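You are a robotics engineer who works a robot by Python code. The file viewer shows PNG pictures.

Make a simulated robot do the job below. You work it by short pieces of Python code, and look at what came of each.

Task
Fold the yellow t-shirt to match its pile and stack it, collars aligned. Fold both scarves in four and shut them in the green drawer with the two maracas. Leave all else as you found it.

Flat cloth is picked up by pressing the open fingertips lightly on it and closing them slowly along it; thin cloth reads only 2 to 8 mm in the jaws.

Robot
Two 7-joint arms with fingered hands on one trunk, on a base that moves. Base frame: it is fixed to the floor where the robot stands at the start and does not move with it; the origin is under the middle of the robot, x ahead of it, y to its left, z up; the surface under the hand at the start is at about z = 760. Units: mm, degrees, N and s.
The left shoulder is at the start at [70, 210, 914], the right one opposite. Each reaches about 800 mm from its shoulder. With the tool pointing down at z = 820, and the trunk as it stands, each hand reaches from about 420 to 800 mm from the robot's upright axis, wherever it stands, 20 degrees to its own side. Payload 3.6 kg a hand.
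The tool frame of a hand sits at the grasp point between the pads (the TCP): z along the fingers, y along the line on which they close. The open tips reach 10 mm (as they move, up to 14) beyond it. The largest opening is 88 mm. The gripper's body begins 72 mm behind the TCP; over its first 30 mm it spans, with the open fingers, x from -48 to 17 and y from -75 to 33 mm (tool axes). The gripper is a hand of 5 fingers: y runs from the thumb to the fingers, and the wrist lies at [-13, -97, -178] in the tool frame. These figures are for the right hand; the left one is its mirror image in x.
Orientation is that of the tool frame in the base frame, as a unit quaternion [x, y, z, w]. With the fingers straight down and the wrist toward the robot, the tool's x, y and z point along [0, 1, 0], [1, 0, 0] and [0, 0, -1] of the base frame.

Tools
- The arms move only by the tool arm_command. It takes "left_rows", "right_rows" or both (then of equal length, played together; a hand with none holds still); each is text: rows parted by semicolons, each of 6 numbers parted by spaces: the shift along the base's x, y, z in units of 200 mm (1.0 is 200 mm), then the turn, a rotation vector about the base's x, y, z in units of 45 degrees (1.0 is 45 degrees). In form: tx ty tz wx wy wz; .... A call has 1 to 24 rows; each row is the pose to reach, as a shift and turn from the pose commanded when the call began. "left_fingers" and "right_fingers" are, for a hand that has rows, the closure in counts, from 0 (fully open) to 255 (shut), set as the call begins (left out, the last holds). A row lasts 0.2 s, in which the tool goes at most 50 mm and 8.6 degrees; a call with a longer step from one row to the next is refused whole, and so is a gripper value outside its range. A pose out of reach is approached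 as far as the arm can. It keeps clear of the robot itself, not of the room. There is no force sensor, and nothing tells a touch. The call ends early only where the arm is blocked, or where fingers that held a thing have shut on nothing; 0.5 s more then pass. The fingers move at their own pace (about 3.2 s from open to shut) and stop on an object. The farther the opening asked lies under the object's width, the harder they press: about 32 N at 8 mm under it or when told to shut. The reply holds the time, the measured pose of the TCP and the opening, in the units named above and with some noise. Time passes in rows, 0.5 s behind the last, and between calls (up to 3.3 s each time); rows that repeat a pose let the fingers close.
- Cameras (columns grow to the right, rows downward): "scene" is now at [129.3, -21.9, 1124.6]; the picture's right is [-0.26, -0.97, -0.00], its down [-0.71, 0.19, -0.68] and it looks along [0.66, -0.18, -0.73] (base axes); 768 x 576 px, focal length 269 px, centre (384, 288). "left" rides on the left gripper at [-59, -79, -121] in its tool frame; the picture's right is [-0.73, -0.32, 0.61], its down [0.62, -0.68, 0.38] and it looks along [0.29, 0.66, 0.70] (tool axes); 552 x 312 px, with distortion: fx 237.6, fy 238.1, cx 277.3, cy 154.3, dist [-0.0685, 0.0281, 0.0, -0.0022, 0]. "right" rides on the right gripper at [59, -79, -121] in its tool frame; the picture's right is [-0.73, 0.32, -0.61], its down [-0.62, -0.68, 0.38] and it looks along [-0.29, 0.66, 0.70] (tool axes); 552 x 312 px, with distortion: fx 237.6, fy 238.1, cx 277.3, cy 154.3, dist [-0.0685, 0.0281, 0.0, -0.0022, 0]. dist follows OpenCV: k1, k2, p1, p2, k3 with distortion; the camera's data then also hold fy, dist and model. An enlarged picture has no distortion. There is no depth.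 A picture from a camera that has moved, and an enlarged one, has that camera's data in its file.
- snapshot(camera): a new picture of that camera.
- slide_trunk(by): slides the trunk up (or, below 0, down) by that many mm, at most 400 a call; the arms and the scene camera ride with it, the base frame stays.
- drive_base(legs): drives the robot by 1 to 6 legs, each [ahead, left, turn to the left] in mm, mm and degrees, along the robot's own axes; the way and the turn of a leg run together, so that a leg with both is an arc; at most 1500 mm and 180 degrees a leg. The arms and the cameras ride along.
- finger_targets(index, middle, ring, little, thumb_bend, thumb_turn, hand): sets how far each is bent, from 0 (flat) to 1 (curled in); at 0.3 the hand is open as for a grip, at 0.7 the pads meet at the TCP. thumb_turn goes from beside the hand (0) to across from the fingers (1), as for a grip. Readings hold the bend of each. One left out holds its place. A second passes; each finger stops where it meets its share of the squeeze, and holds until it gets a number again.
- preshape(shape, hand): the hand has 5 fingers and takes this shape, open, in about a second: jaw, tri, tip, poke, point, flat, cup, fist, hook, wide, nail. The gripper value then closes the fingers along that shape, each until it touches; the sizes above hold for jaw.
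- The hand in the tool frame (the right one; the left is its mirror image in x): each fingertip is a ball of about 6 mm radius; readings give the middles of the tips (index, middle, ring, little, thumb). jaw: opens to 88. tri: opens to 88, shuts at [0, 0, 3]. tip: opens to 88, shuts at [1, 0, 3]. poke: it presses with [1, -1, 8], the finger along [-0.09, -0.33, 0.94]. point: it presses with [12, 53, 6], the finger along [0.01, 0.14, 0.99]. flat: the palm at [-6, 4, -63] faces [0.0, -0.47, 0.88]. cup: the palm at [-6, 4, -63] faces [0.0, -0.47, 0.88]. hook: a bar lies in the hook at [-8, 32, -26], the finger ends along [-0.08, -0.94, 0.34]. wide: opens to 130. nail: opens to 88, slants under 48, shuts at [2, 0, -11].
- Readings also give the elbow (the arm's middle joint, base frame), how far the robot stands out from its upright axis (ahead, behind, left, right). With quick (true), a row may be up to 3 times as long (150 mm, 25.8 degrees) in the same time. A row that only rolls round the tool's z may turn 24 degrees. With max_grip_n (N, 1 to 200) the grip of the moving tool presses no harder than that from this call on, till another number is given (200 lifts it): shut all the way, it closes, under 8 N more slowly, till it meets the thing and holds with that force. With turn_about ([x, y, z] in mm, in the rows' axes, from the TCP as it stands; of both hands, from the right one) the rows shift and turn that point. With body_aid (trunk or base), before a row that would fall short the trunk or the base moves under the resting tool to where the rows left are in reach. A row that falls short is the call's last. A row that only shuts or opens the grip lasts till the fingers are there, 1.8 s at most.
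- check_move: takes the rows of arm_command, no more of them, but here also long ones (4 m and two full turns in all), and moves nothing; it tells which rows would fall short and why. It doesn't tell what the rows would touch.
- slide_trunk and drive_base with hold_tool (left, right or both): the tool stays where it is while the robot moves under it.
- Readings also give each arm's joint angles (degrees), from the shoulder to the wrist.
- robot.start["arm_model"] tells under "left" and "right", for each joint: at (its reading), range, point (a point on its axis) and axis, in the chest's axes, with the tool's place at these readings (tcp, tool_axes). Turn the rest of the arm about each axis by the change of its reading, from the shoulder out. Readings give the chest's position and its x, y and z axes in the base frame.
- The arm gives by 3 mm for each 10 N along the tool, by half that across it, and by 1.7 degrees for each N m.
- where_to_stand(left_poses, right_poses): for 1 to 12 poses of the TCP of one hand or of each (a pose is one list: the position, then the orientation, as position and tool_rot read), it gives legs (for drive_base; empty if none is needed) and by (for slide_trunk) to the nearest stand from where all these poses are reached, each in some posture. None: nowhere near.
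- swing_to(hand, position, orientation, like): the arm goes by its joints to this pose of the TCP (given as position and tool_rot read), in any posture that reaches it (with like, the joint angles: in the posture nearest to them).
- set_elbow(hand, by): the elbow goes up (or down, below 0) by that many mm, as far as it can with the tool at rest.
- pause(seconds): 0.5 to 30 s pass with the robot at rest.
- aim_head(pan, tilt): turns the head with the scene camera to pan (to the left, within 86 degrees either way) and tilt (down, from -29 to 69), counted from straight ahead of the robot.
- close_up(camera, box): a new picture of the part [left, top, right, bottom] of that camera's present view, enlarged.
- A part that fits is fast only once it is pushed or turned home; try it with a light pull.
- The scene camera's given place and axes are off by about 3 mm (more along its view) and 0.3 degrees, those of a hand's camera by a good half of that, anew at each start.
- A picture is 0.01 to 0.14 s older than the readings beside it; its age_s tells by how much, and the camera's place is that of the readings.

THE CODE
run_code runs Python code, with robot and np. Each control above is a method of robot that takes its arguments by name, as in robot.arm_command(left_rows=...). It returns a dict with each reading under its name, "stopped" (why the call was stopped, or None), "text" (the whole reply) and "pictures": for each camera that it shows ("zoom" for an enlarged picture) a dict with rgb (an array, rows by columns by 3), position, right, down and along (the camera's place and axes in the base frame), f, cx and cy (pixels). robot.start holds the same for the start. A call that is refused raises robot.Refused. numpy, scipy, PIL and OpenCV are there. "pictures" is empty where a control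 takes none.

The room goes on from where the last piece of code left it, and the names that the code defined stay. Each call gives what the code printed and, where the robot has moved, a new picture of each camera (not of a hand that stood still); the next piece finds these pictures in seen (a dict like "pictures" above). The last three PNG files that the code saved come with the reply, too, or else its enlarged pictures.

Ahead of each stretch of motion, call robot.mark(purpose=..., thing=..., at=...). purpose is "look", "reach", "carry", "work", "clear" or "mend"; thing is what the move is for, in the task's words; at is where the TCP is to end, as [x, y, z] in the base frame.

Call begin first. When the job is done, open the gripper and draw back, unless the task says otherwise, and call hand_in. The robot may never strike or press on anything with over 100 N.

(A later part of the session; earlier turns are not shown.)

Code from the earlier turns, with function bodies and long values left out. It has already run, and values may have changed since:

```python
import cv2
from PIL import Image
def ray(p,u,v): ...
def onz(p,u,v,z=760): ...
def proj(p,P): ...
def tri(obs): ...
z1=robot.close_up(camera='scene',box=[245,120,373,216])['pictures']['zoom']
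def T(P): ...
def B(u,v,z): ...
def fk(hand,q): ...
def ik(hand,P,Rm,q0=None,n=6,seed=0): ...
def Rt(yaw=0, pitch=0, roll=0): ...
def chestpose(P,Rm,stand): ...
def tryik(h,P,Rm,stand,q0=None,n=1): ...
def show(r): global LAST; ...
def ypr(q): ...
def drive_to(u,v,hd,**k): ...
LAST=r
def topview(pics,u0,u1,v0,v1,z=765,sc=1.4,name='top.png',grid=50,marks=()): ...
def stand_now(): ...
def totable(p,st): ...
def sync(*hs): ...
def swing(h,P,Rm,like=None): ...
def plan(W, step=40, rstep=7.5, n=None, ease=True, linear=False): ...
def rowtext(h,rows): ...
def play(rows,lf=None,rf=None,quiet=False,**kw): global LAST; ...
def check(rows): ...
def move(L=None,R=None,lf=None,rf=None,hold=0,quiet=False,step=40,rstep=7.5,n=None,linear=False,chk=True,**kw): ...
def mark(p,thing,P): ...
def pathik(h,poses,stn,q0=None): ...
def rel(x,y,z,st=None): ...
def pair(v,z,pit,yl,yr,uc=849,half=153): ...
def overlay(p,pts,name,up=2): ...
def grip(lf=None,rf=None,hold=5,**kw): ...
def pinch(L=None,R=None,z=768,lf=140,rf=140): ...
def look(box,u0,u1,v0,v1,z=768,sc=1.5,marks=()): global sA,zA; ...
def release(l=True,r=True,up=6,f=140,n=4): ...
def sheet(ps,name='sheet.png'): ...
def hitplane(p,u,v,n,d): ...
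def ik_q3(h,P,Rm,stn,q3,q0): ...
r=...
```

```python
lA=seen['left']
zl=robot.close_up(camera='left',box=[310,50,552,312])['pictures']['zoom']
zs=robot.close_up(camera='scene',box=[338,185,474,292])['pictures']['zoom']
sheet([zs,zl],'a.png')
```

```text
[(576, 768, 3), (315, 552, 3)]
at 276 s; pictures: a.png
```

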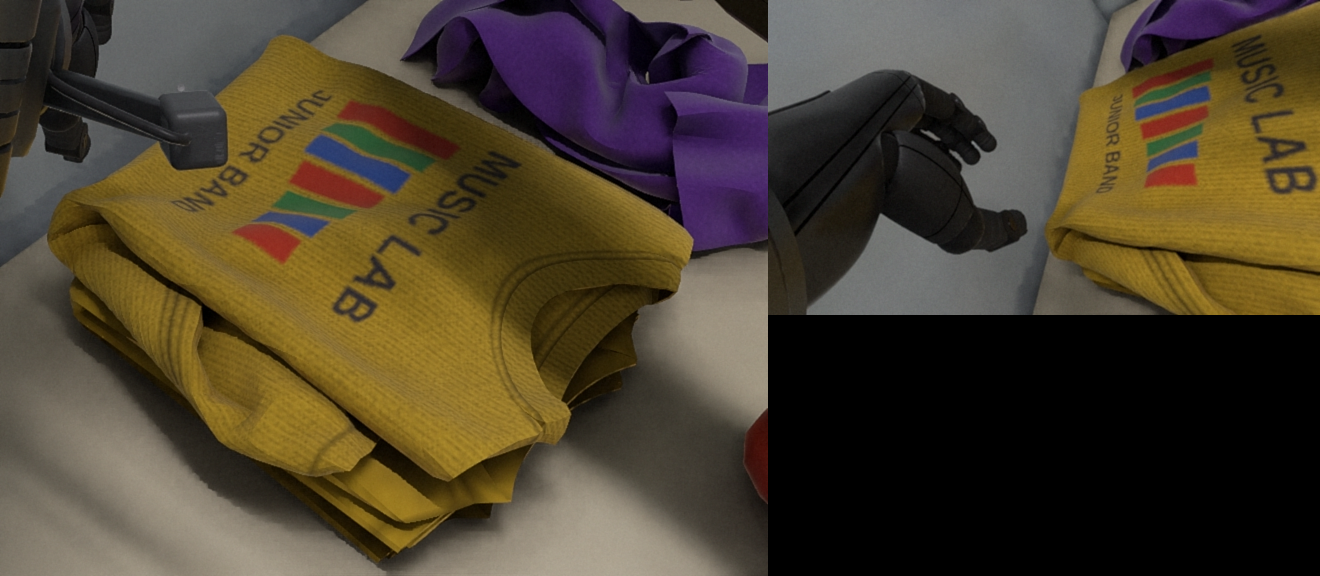

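```python
o=768
for n,ob in dict(redS1=[(zs,231,233),(zl,1145-o,187)],redS2=[(zs,281,262),(zl,1196-o,184)],redL1=[(zs,352,101),(zl,1134-o,86)],redL2=[(zs,460,146),(zl,1211-o,59)],B=[(zs,352,308),(zl,1292-o,180)],M=[(zs,500,163),(zl,1245-o,47)],foldF=[(zs,282,36),(zl,1081-o,93)],foldN=[(zs,68,197),(zl,1048-o,232)],seam=[(zs,182,294),(zl,1160-o,254)]).items():
    X,e=tri(ob);print(n,T(X),np.array(e))
for n,(u,v,z) in dict(tipN=(568,410,812),tipF=(680,290,805),shN=(447,478,812),shF=(692,240,815),flapEnd=(375,445,800),flapOut=(222,442,798),pileTipN=(512,502,787),pileNear=(440,517,790)).items(): print(n,T(onz(zs,u,v,z)))
```

```text
redS1 [805.7 263.  839.8] [1.7 1.7]
redS2 [811.3 237.  833.7] [1.9 1.9]
redL1 [936.5 296.1 818.2] [1.1 1.1]
redL2 [946.5 233.  816.7] [2.2 2.2]
B [816.7 197.7 826.6] [1.7 1.7]
M [950.8 210.9 815.4] [2.4 2.4]
foldF [965.8 371.  806.3] [0.1 0.1]
foldN [757.3 314.  862.5] [1.7 1.7]
seam [760.4 249.6 844.8] [0.7 0.7]
tipN [846.9  94.2 812. ]
tipF [950.2  99.9 805. ]
shN [780.6 111.  812. ]
shF [972.6 110.3 815. ]
flapEnd [781.5 151.3 800. ]
flapOut [737.8 204.9 798. ]
pileTipN [806.1  90.6 787. ]
pileNear [776.  108.5 790. ]
at 276 s; pictures: none, as the robot has not moved
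```

```python
mark('mend','yellow t-shirt',[766,158,802])
r=move(L=[([755,215,900],Rt(50,10)),([762,156,858],Rt(65,0))],lf=150,step=30)
zl=robot.close_up(camera='left',box=[200,100,520,312])['pictures']['zoom']
overlay(zl,[(781,151,800),(738,205,798),(760,250,845),(780,111,812)],'l.png')
```

```text
t 278.2 stopped None base [ 350.6 -169.8] 41.9 zc 1116.0
  left [761.8 156.6 857.6] ypr [65.   0.1  0.1] gap 36.2 q [ 105.7    0.7 -122.2   94.2   69.   -74.5  122.8] el [ 501.5  221.2 1184. ]
  right [939.2 280.5 940.3] ypr [66. 30. -0.] gap 40.5 q [ 70.   25.2 -68.2  72.2  37.6 -34.2  33.8] el [ 821.7 -171.6 1027. ]
  >> ["left joints allow a turn about the tool's z of: [70.0, -50.0]"]
at 278 s; pictures: scene, left, l.png
```

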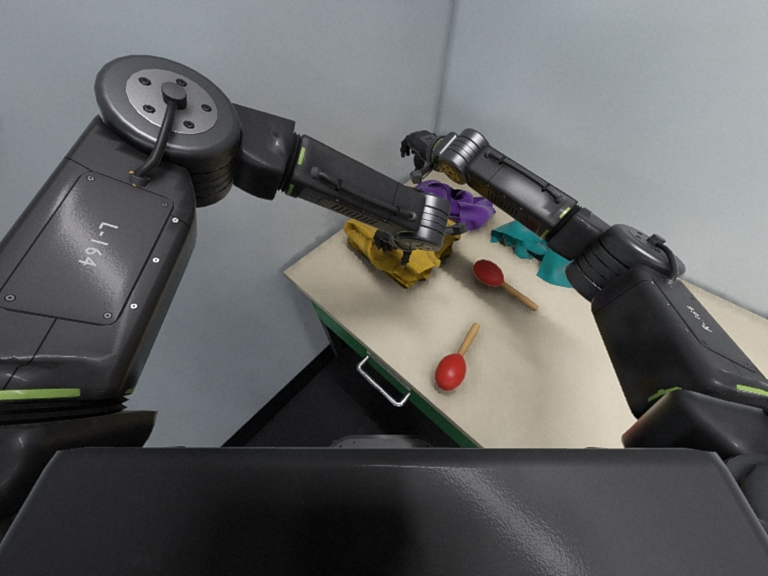

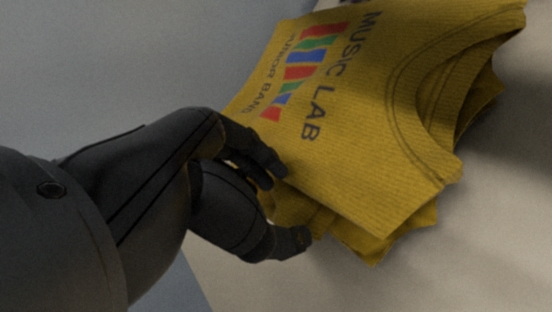

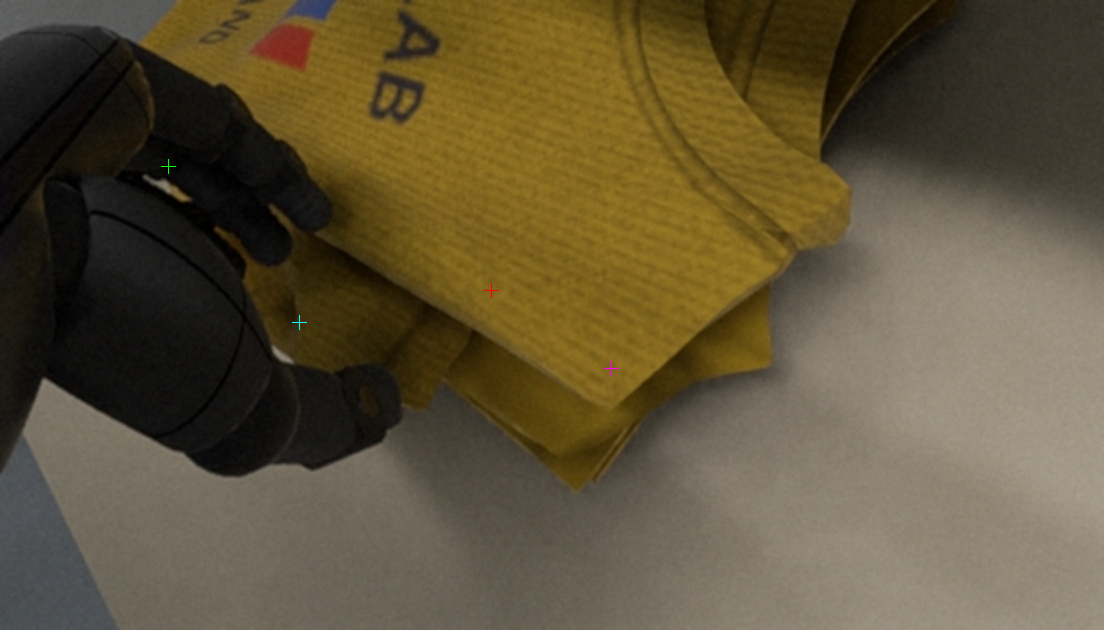

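```python
for n,ob in dict(flapEndFar=[(zs,375,445),(zl,472/2,331/2)],flapEndNear=[(zs,350,470),(zl,428/2,408/2)],shN=[(zs,447,478),(zl,612/2,406/2)],tipN=[(zs,568,410),(zl,850/2,190/2)],neckN=[(zs,542,428),(zl,797/2,250/2)],pileTip=[(zs,512,502),(zl,772/2,365/2)],pileCorner=[(zs,398,552),(zl,580/2,490/2)],B=[(zs,352,308),(zl,397/2,103/2)]).items():
    X,e=tri(ob);print(n,T(X),np.array(e))
```

```text
flapEndFar [769.8 142.1 817.5] [1.1 1.1]
flapEndNear [748.9 139.  822.7] [1.1 1.1]
shN [773.4 105.4 822.8] [1.4 1.4]
tipN [827.9  85.7 835.9] [0.1 0.1]
neckN [815.5  89.  832.1] [0.5 0.5]
pileTip [798.8  87.9 797.5] [0.7 0.7]
pileCorner [750.1 110.8 787.9] [0.5 0.5]
B [814.3 193.6 829.7] [2.3 2.3]
at 278 s; pictures: none, as the robot has not moved
```

```python
r=move(L=[([750,150,835],Rt(70,0)),([750,150,812],None)],step=14,quiet=True)
grip(lf=255,hold=1,max_grip_n=12)
r=move(L=[([757,135,814],None),([766,116,812],None)],step=8)
zs=robot.close_up(camera='scene',box=[338,185,474,292])['pictures']['zoom']
zl=robot.close_up(camera='left',box=[200,100,520,312])['pictures']['zoom']
```

```text
t 282.3 stopped None base [ 350.6 -169.8] 41.9 zc 1116.0
  left [749.5 151.5 813.5] ypr [69.9  0.2  0.1] gap 0.0 q [ 100.    -1.3 -124.4   92.8   66.   -76.4  130.3] el [ 512.1  216.8 1153. ]
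  right [938.8 280.2 940.6] ypr [66. 30. -0.] gap 40.5 q [ 69.9  25.1 -68.2  72.1  37.6 -34.1  33.8] el [ 821.7 -171.6 1027. ]
  >> ["left joints allow a turn about the tool's z of: [80.0, -50.0]"]
t 283.8 stopped None base [ 350.6 -169.8] 41.9 zc 1112.7
  left [765.4 117.3 812.3] ypr [69.9  0.1  0.1] gap 0.0 q [  96.2   -5.2 -119.3   88.6   65.3  -81.6  129. ] el [ 525.   199.6 1132. ]
  right [939.4 280.2 940.3] ypr [66. 30. -0.] gap 40.5 q [ 70.3  25.2 -68.2  72.3  37.9 -34.5  33.7] el [ 822.7 -171.3 1026. ]
  >> ["left joints allow a turn about the tool's z of: [90.0, -30.0]"]
at 284 s; pictures: scene, left, 313_zoom.png, 314_zoom.png
```

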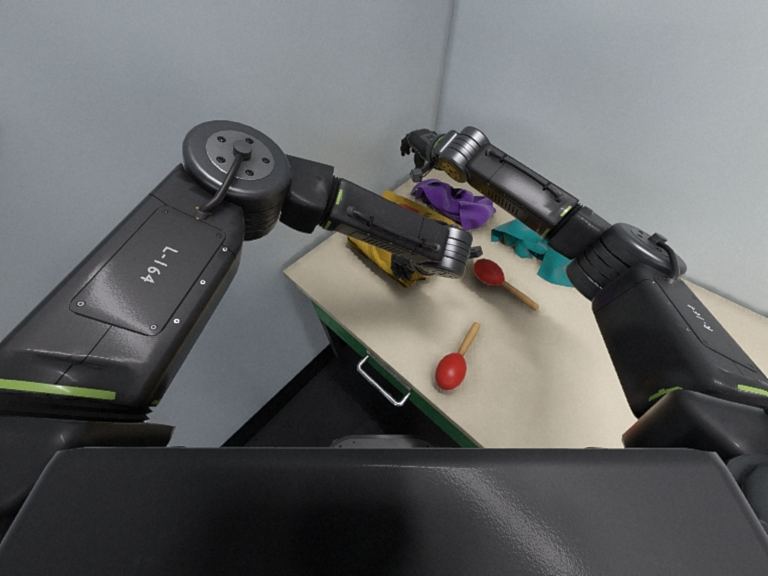

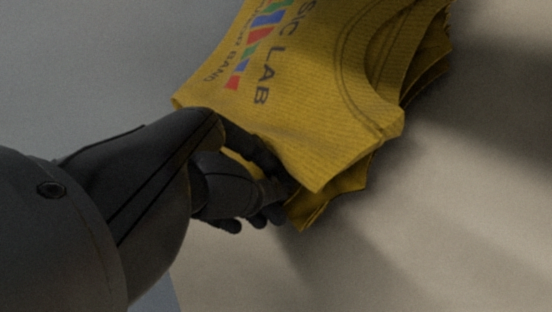

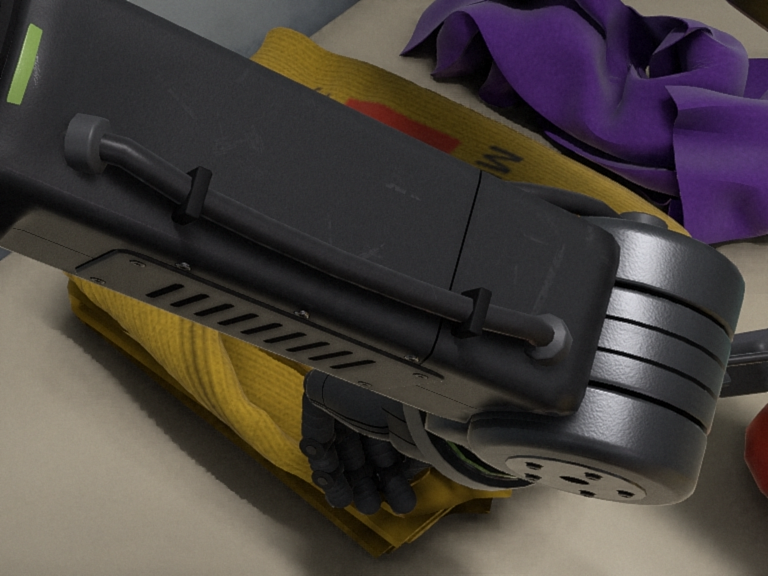

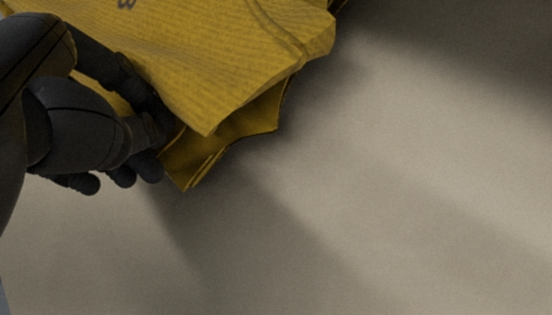

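```python
r=move(L=[([762,118,816],None)],lf=170,n=2,hold=3,chk=False,quiet=True)
r=move(L=[([752,122,850],Rt(60,4)),([690,170,915],Rt(25,18))],step=25,quiet=True)
zs=robot.close_up(camera='scene',box=[338,185,474,292])['pictures']['zoom']
zl=robot.close_up(camera='left',box=[230,80,552,312])['pictures']['zoom']
sheet([zs,zl],'a.png');show(LAST)
```

```text
[(576, 768, 3), (315, 552, 3)]
t 287.1 stopped None base [ 350.6 -169.8] 41.9 zc 1117.1
  left [689.3 171.3 914.9] ypr [25.1 18.  -0.3] gap 28.6 q [ 115.    25.9 -128.9  131.1   26.1  -63.7  115.9] el [ 387.2  299.  1221. ]
  right [939.2 280.7 940.1] ypr [66. 30. -0.] gap 40.5 q [ 69.8  25.1 -68.2  72.   37.6 -34.   33.8] el [ 821.7 -171.6 1028. ]
  >> ["left joints allow a turn about the tool's z of: [360.0, -70.0]"]
at 287 s; pictures: scene, left, a.png
```

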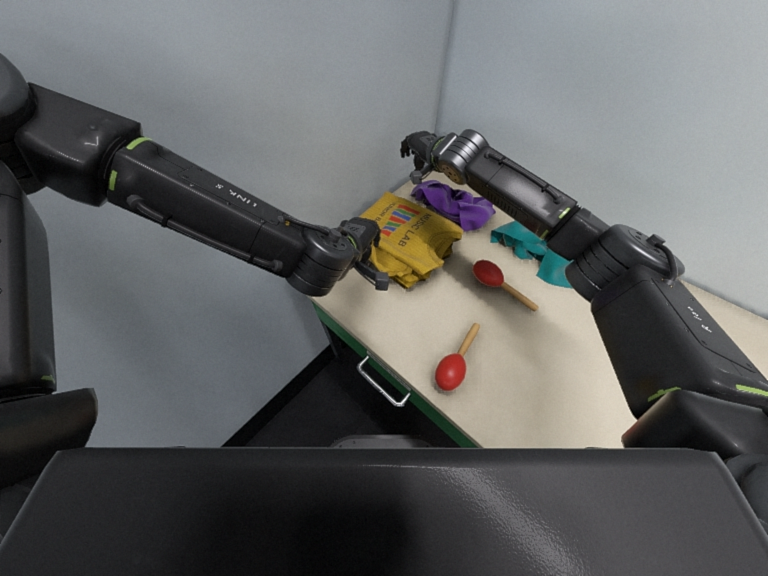

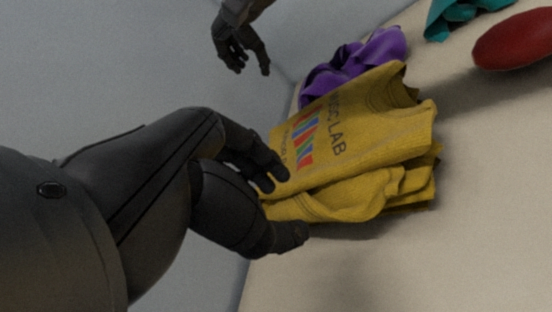

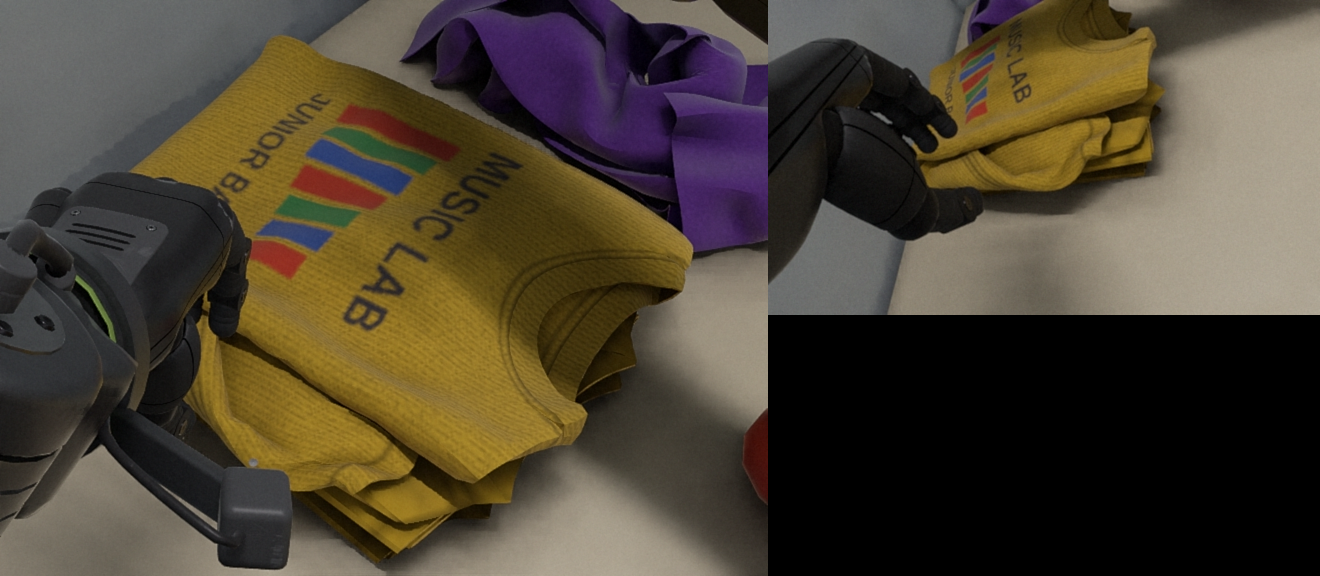

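```python
o=768
for n,ob in dict(shN=[(zs,474,482),(zl,1146-o,97)],tipN=[(zs,586,412),(zl,1155-o,35)],flapEnd=[(zs,416,458),(zl,1108-o,122)],bulge=[(zs,280,488),(zl,1062-o,190)],pileC=[(zs,398,552),(zl,1153-o,160)]).items():
    X,e=tri(ob);print(n,T(X),np.array(e))
mark('mend','yellow t-shirt',[790,105,822])
r=move(R=[([880,170,925],Rt(90,12)),([792,103,872],Rt(105,0))],L=[([680,185,890],Rt(10,25)),([672,192,850],Rt(-5,30))],rf=150,lf=255,step=32)
zr=robot.close_up(camera='right',box=[60,80,400,312])['pictures']['zoom']
overlay(zr,[(790,105,822),(750,150,815)],'r.png')
```

```text
shN [796.  105.1 795.3] [2.6 2.6]
tipN [858.3  87.8 797.8] [5.3 5.3]
flapEnd [808.  144.1 765.6] [3.7 3.7]
bulge [1324.   680.1 -253.1] [1.4 1.4]
pileC [753.2 113.8 778.7] [2.4 2.4]
t 290.1 stopped None base [ 350.6 -169.8] 41.9 zc 1116.3
  left [671.6 193.6 849.8] ypr [-4.8 30.2 -0.2] gap 0.0 q [  88.8   50.9 -122.3  122.9  -22.2  -27.6  105. ] el [ 273.4  343.7 1097. ]
  right [791.4 104.1 872.6] ypr [105.2   0.2   0.1] gap 36.6 q [ 73.8  47.1 -81.  105.7  82.7 -53.1  -6.8] el [ 848.2 -280.5 1057. ]
  >> ["left joints allow a turn about the tool's z of: [290.0, -60.0]", "right joints allow a turn about the tool's z of: [160.0, -80.0]"]
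at 291 s; pictures: scene, right, left, r.png
```

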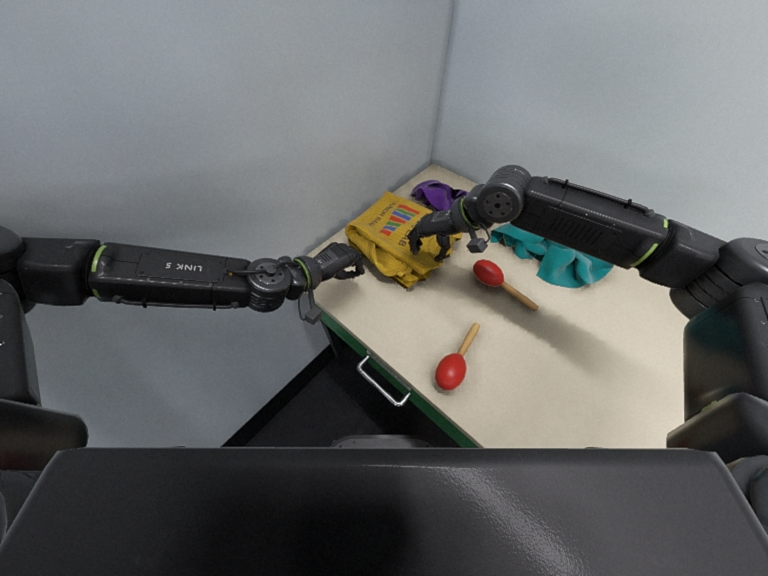

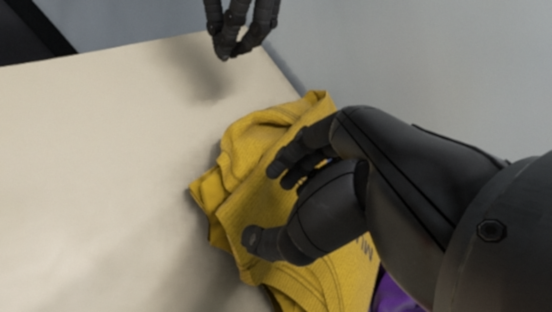

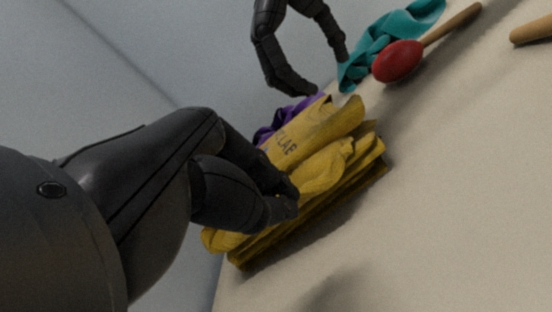

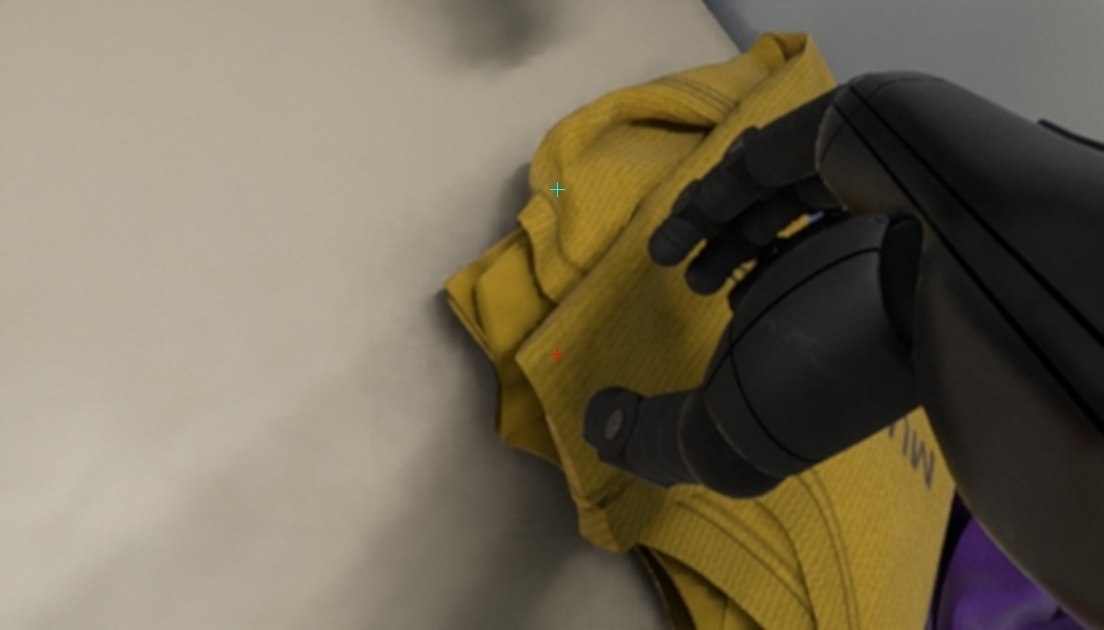

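```python
lB=seen['left']
for n,ob in dict(shN=[(zs,474,482),(zr,516/2,357/2),(lB,362,118)],flapEnd=[(zs,352,495),(zr,518/2,217/2)],pileC=[(zs,398,552),(zr,445/2,287/2),(lB,385,148)],tipN=[(zs,580,440),(zr,585/2,540/2)]).items():
    X,e=tri(ob);print(n,T(X),np.array(e))
for z in (800,815): print(z,[T(onz(zr,u/2,v/2,z)) for u,v in ((532,160),(560,122),(620,90),(700,68),(762,35))])
zl=robot.close_up(camera='left',box=[190,80,410,290])['pictures']['zoom']
```

```text
shN [787.3 104.  806.7] [3.3 3.9 3.3]
flapEnd [749.4 137.1 806.1] [1.2 1.2]
pileC [753.2 112.7 781.1] [1.4 1.9 0.7]
tipN [835.9  79.1 813.1] [0.7 0.7]
800 [array([734.6, 161. , 800. ]), array([728.1, 184.4, 800. ]), array([730.4, 225.1, 800. ]), array([743.3, 285. , 800. ]), array([748.9, 357.2, 800. ])]
815 [array([736.3, 149.4, 815. ]), array([730.3, 171. , 815. ]), array([732.4, 208.6, 815. ]), array([744.3, 263.8, 815. ]), array([749.5, 330.4, 815. ])]
at 293 s; pictures: 326_zoom.png
```

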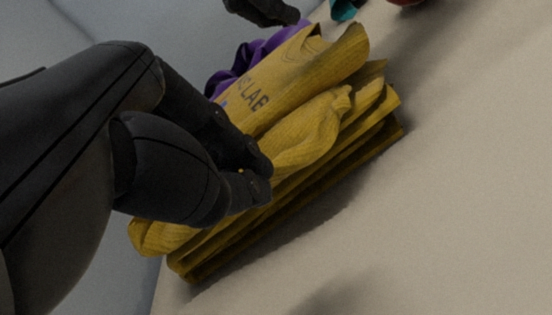

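```python
r=move(R=[([793,108,840],None),([793,108,813],None)],L=[([690,184,825],None),([703,180,802],Rt(0,30))],step=16,quiet=True)
grip(rf=255,hold=1,max_grip_n=12,quiet=True)
r=move(R=[([792,112,835],None),([790,120,858],None)],step=14)
mark('mend','yellow t-shirt',[765,180,808])
r=move(L=[([735,180,801],None),([752,180,806],None),([768,180,809],None)],step=10)
zs=robot.close_up(camera='scene',box=[338,185,474,292])['pictures']['zoom']
```

```text
t 301.8 stopped None base [ 350.6 -169.8] 41.9 zc 1117.5
  left [702.1 181.4 801.8] ypr [-0.  30.1 -0.4] gap 0.0 q [  79.4   41.8 -119.4  115.   -25.   -35.9  107.7] el [ 318.5  334.2 1058. ]
  right [789.5 121.  858.3] ypr [105.2   0.2   0.1] gap 0.0 q [ 71.8  43.6 -80.7 102.2  80.7 -52.5  -7.1] el [ 845.7 -263.5 1047. ]
  >> ["right joints allow a turn about the tool's z of: [160.0, -80.0]"]
t 304.6 stopped None base [ 350.6 -169.8] 41.9 zc 1115.9
  left [766.8 181.2 809. ] ypr [-0.  30.1 -0.4] gap 0.0 q [  81.9   31.5 -117.9  104.   -18.3  -32.8  108.6] el [ 373.  320. 1064.]
  right [789.5 121.  858.2] ypr [105.2   0.2   0.1] gap 0.0 q [ 72.   43.6 -80.6 102.3  80.9 -52.6  -7. ] el [ 845.7 -263.5 1046. ]
  >> ["left joints allow a turn about the tool's z of: [310.0, -100.0]"]
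at 305 s; pictures: scene, right, left, 334_zoom.png
```

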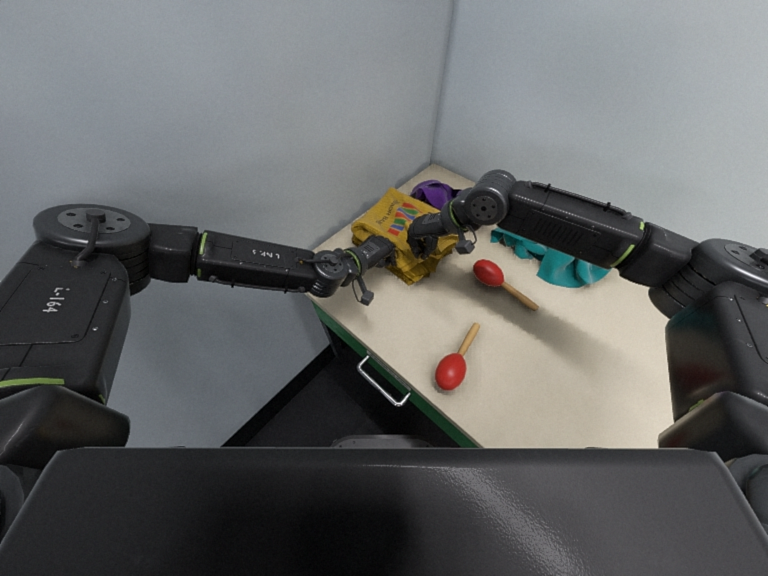

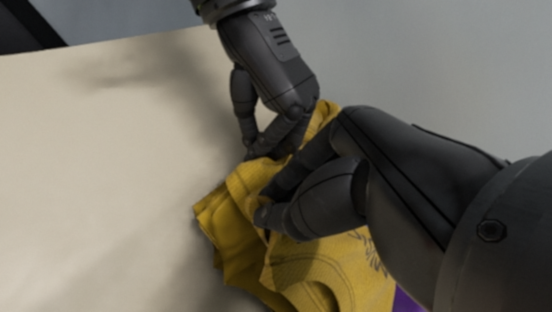

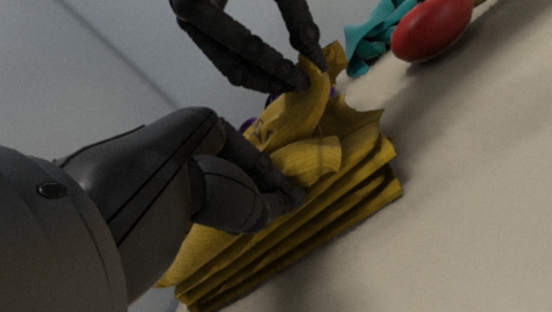

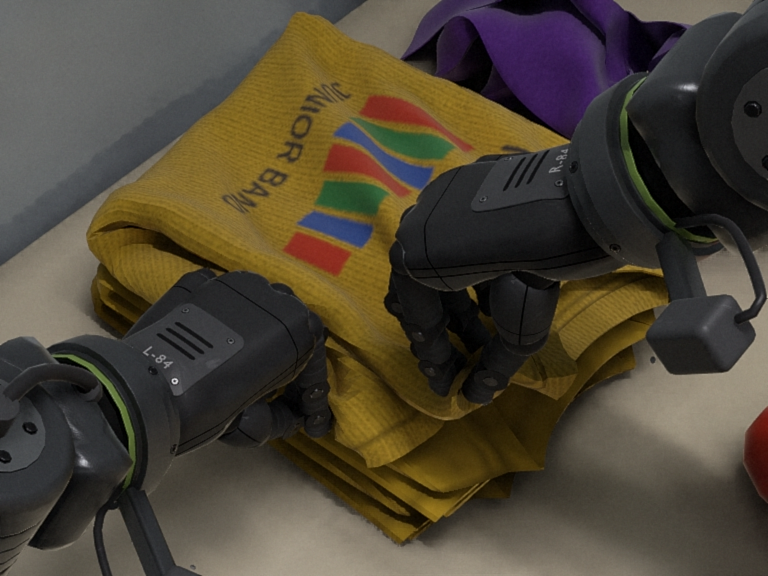

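```python
r=move(L=[([748,180,822],None),([715,165,880],Rt(15,22))],step=20,quiet=True)
mark('mend','yellow t-shirt',[780,112,815])
r=move(R=[([782,114,840],None),([780,110,818],None)],step=12)
zs=robot.close_up(camera='scene',box=[338,175,484,292])['pictures']['zoom']
zl=robot.close_up(camera='left',box=[230,60,552,300])['pictures']['zoom']
```

```text
t 309.2 stopped None base [ 350.6 -169.8] 41.9 zc 1116.7
  left [714.5 166.3 879.6] ypr [15.  22.1 -0.1] gap 0.0 q [  98.3   31.7 -121.3  125.1   11.4  -58.1  103.3] el [ 374.6  322.5 1141. ]
  right [779.9 110.8 818.6] ypr [105.2   0.2   0.1] gap 0.0 q [ 68.5  44.5 -83.8 103.4  76.6 -47.7  -5.9] el [ 842.7 -271.6 1032. ]
  >> ["right joints allow a turn about the tool's z of: [110.0, -100.0]"]
at 309 s; pictures: scene, right, left, 340_zoom.png, 341_zoom.png
```

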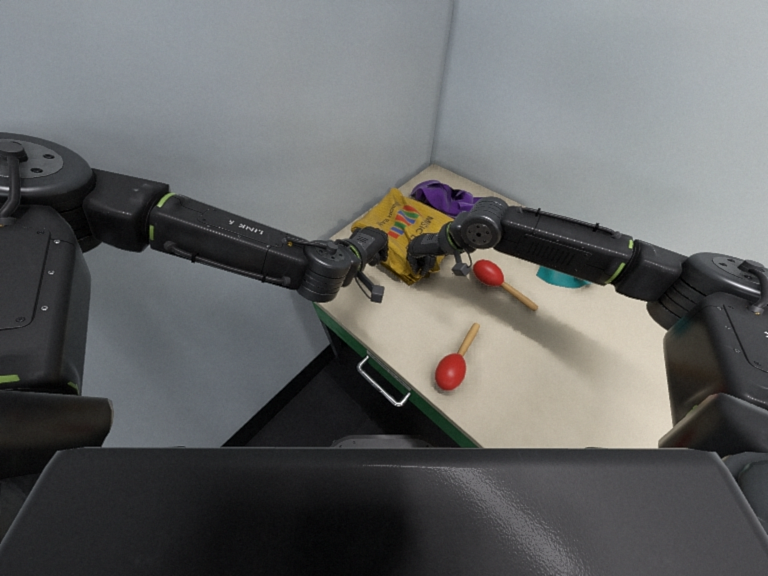

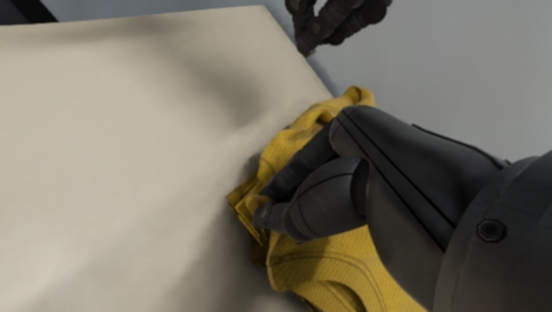

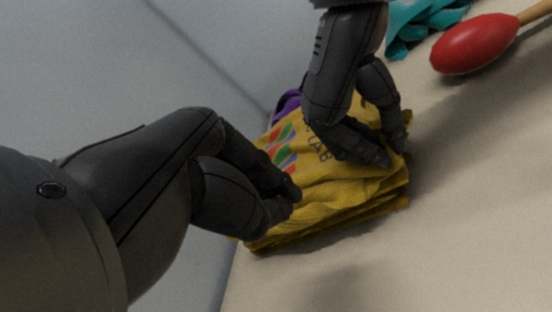

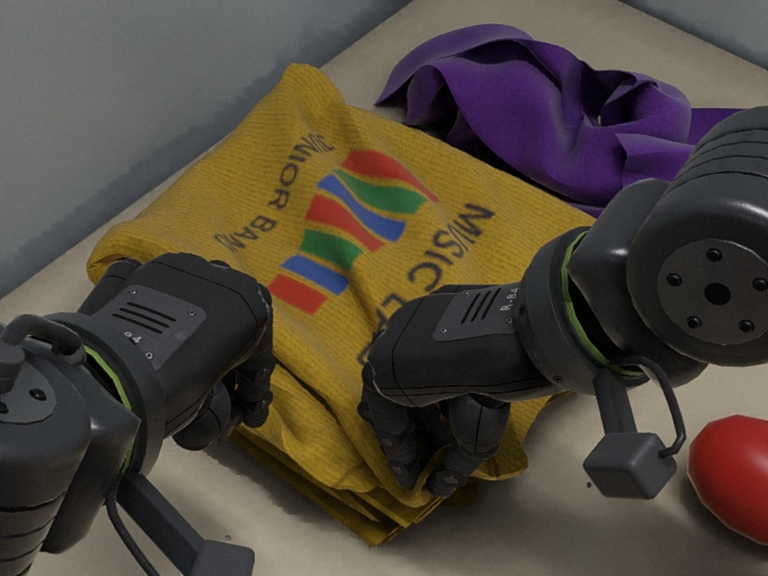

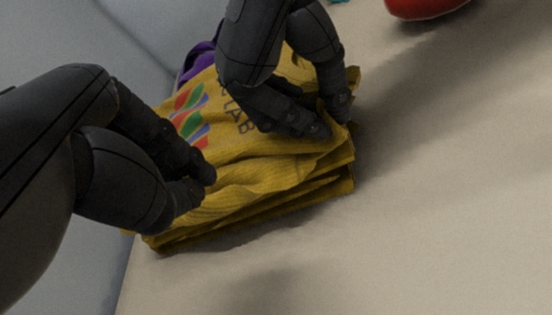

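```python
mark('clear','yellow t-shirt',[900,60,950])
r=move(R=[([780,110,824],None)],rf=165,n=2,hold=3,chk=False,quiet=True)
r=move(R=[([784,108,865],None),([900,40,950],Rt(85,15))],L=[([715,165,890],None),([690,120,985],Rt(15,25))],step=30)
look(None,700,1030,50,400,z=812,sc=2.2)
```

```text
t 313.1 stopped None base [ 350.6 -169.8] 41.9 zc 1116.7
  left [689.8 120.8 984.6] ypr [14.9 24.8  0.1] gap 0.0 q [ 111.9   31.5 -113.1  138.3   27.3  -67.7  102.8] el [ 366.   311.9 1209. ]
  right [899.8  40.5 950.1] ypr [85.1 15.2  0.1] gap 29.9 q [ 73.2  67.5 -73.1 109.4  87.1 -41.3  -3.5] el [ 832.4 -386.3 1084. ]
  >> ["left joints allow a turn about the tool's z of: [220.0, -70.0]", "right joints allow a turn about the tool's z of: [170.0, -100.0]"]
at 313 s; pictures: scene, right, left, top.png, z.png
```

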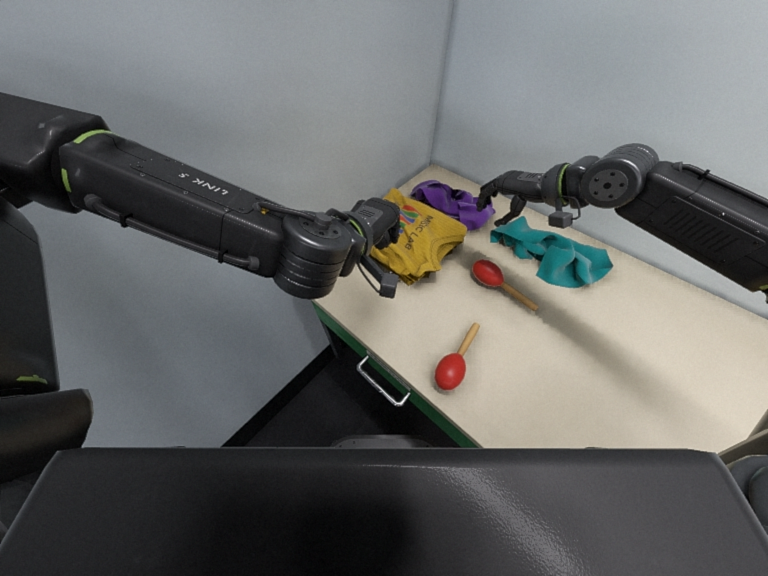

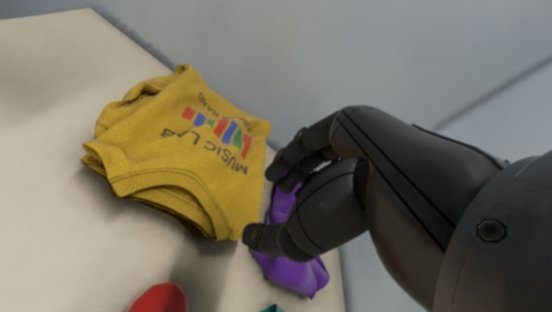

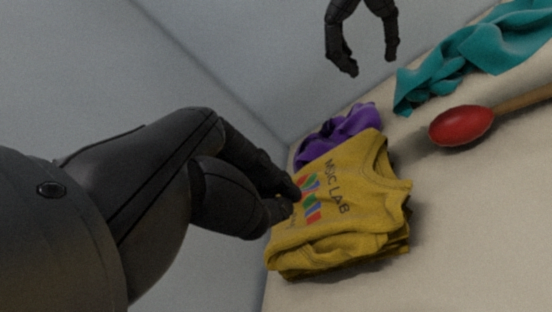

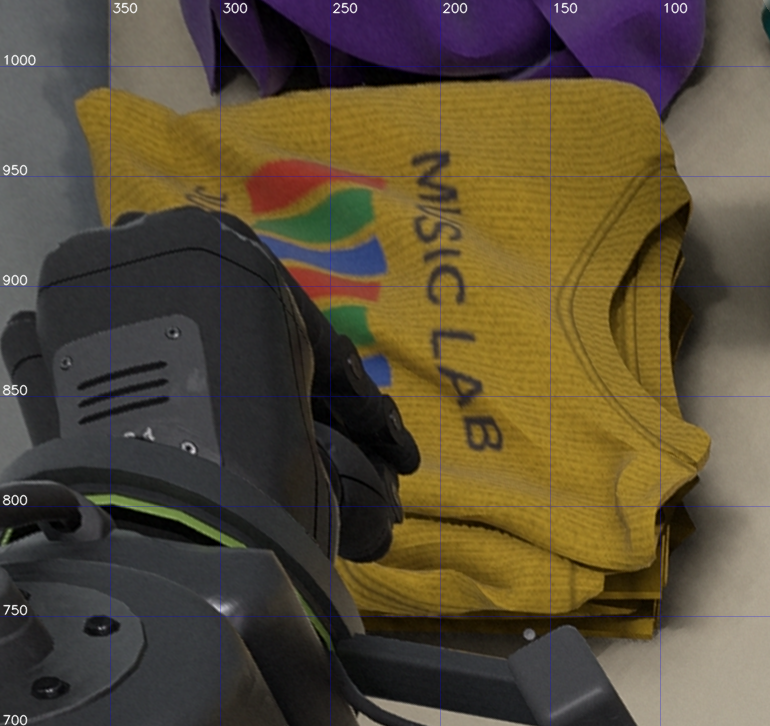

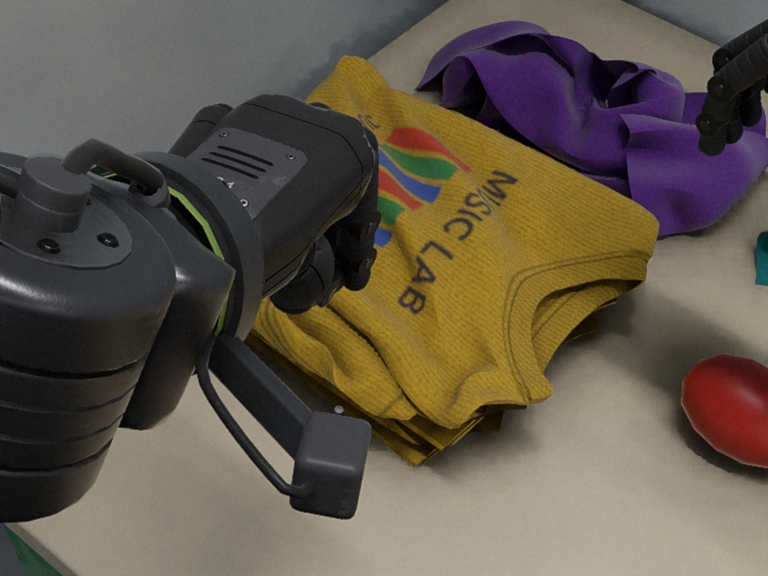

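```python
lB=seen['left'];rB=seen['right']
zl=robot.close_up(camera='left',box=[240,110,440,295])['pictures']['zoom']
zr=robot.close_up(camera='right',box=[60,50,300,260])['pictures']['zoom']
def up(p,k=2):
    q=dict(p);q['rgb']=cv2.resize(np.ascontiguousarray(p['rgb']),None,fx=k,fy=k,interpolation=cv2.INTER_CUBIC);q['f']=p['f']*k;q['cx']=p['cx']*k;q['cy']=p['cy']*k;return q
zl=up(zl);zr=up(zr)
Image.fromarray(zl['rgb']).save('l.png');Image.fromarray(zr['rgb']).save('r.png')
```

```text
at 313 s; pictures: l.png, r.png
```

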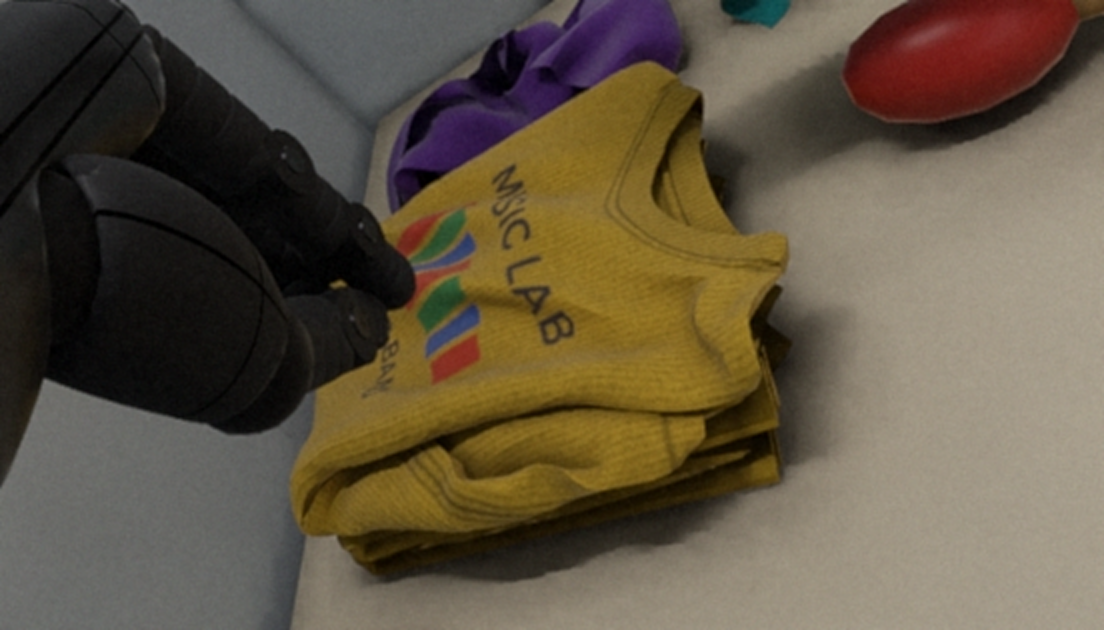

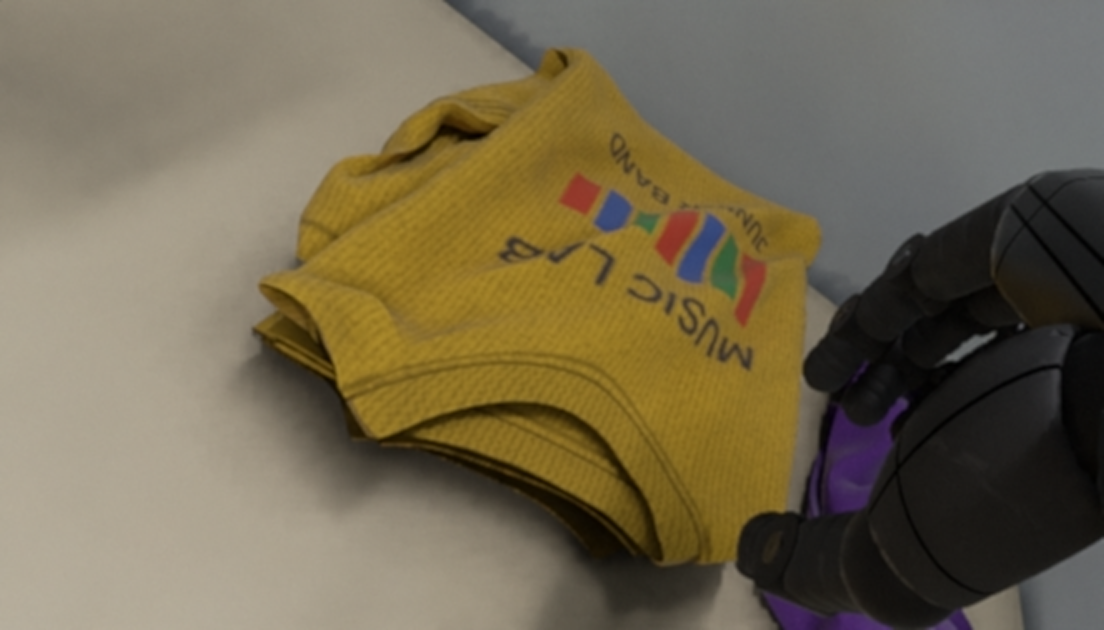

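```python
for n,ob in dict(tipN=[(zl,787,237),(zr,375,438)],tipF=[(zl,701,93),(zr,662,562)],shF=[(zl,650,62),(zr,745,555)],M=[(zl,503,178),(zr,735,358)],B=[(zl,557,330),(zr,515,249)],red=[(zl,455,358),(zr,580,193)],foldN=[(zl,294,475),(zr,575,50)],pileC=[(zl,779,427),(zr,254,330)],neck=[(zl,607,207),(zr,560,356)],foldF=[(zA,350,58),(zr,818,232)]).items():
    X,e=tri(ob);print(n,T(X),np.array(e))
print('pile bottom corners',T(onz(zl,780,482,760)),T(onz(zl,378,577,760)),'first',T(onz(z1,585,505,760)),T(onz(z1,100,495,760)))
```

```text
tipN [825.2  76.2 811.6] [1.7 1.7]
tipF [934.7  85.5 811.6] [2. 2.]
shF [965.1 100.2 822.6] [3. 3.]
M [932.2 194.4 826. ] [3. 3.]
B [820.1 175.2 819.7] [0.8 0.8]
red [826.  229.7 823. ] [0.7 0.7]
foldN [778.7 308.9 841.1] [1.9 1.9]
pileC [770.8 109.2 781.8] [2.2 2.2]
neck [859.3 132.1 832.6] [5. 5.]
foldF [960.  341.1 832.1] [2.2 2.2]
pile bottom corners [765.3 123.4 760. ] [771.  329.2 760. ] first [762.4 122.1 760. ] [770.3 334.1 760. ]
at 313 s; pictures: none, as the robot has not moved
```

```python
mark('reach','teal scarf',[934,-440,950])
r=drive_to(375,-235,0);sync()
sT=robot.snapshot(camera='scene')['pictures']['scene']
```

```text
leg [ -0.5 -71.2] -41.9
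t 315.8 stopped None base [ 380.1 -233.3] 0.1 zc 1116.7
  left [ 820.6 -244.6  984.5] ypr [-27.2  24.7  -0. ] gap 0.0 q [ 111.9   31.5 -113.1  138.3   27.3  -67.7  102.8] el [ 708.7  114.8 1209. ]
  right [ 922.5 -444.6  950.1] ypr [42.8 15.1  0.1] gap 29.9 q [ 73.3  67.4 -73.1 109.4  87.1 -41.3  -3.4] el [ 586.1 -715.4 1084.1]
at 316 s; pictures: scene, right, left
```

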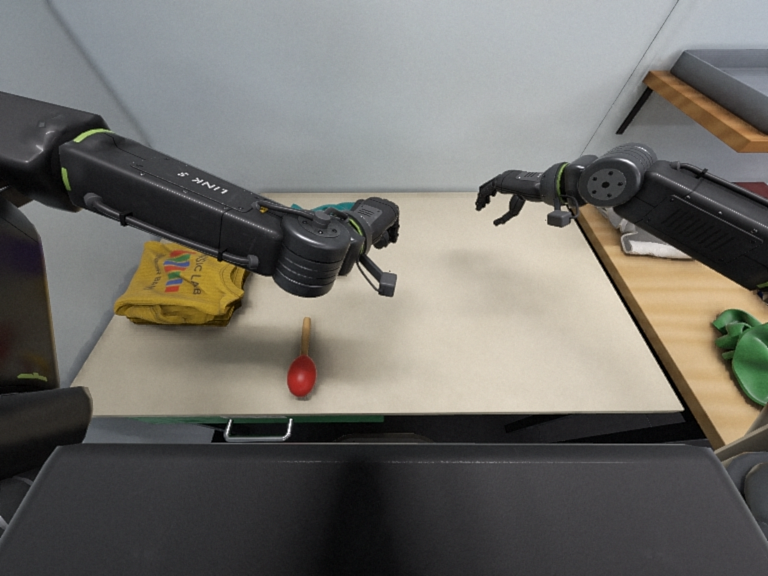

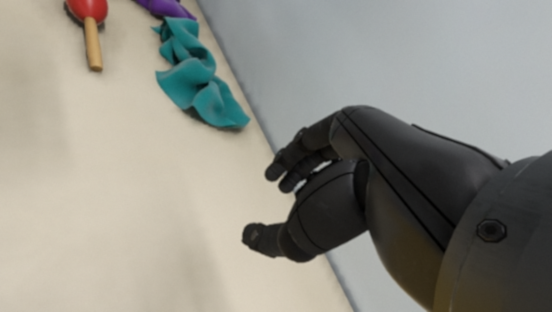

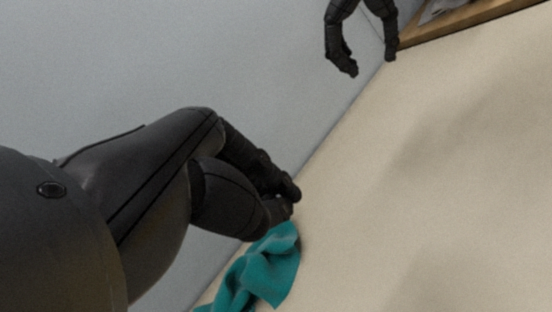

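```python
mark('reach','teal scarf',[930,60,930])
e,q,el=ik_q3('left',[930,60,930],Rt(-15,20),stand_now(),-55,[50,40,-55,100,30,-55,40]);print(e,q,el)
swing('left',[930,60,930],Rt(-15,20),like=q)
zT=robot.close_up(camera='scene',box=[262,185,402,275])['pictures']['zoom']
zR=up(robot.close_up(camera='right',box=[130,5,270,140])['pictures']['zoom'])
zL=up(robot.close_up(camera='left',box=[280,20,552,230])['pictures']['zoom'])
Image.fromarray(zT['rgb']).save('z.png');Image.fromarray(zR['rgb']).save('r.png');Image.fromarray(zL['rgb']).save('l.png')
```

```text
0.0 [ 50.  75. -55. 116.  50. -40.  37.] [ 539.  268. 1063.]
t 318.1 stopped None base [ 380.1 -233.3] 0.1 zc 1116.2
  left [930.   60.5 929.6] ypr [-15.1  19.9  -0. ] gap 0.0 q [ 50.9  75.6 -55.6 116.4  49.6 -40.   37.4] el [ 537.2  269.3 1066. ]
  right [ 922.6 -443.2  950.4] ypr [42.9 15.   0.1] gap 29.9 q [ 73.3  67.3 -73.  109.3  87.1 -41.4  -3.4] el [ 587.  -715.1 1083. ]
at 318 s; pictures: scene, left, z.png, r.png, l.png
```

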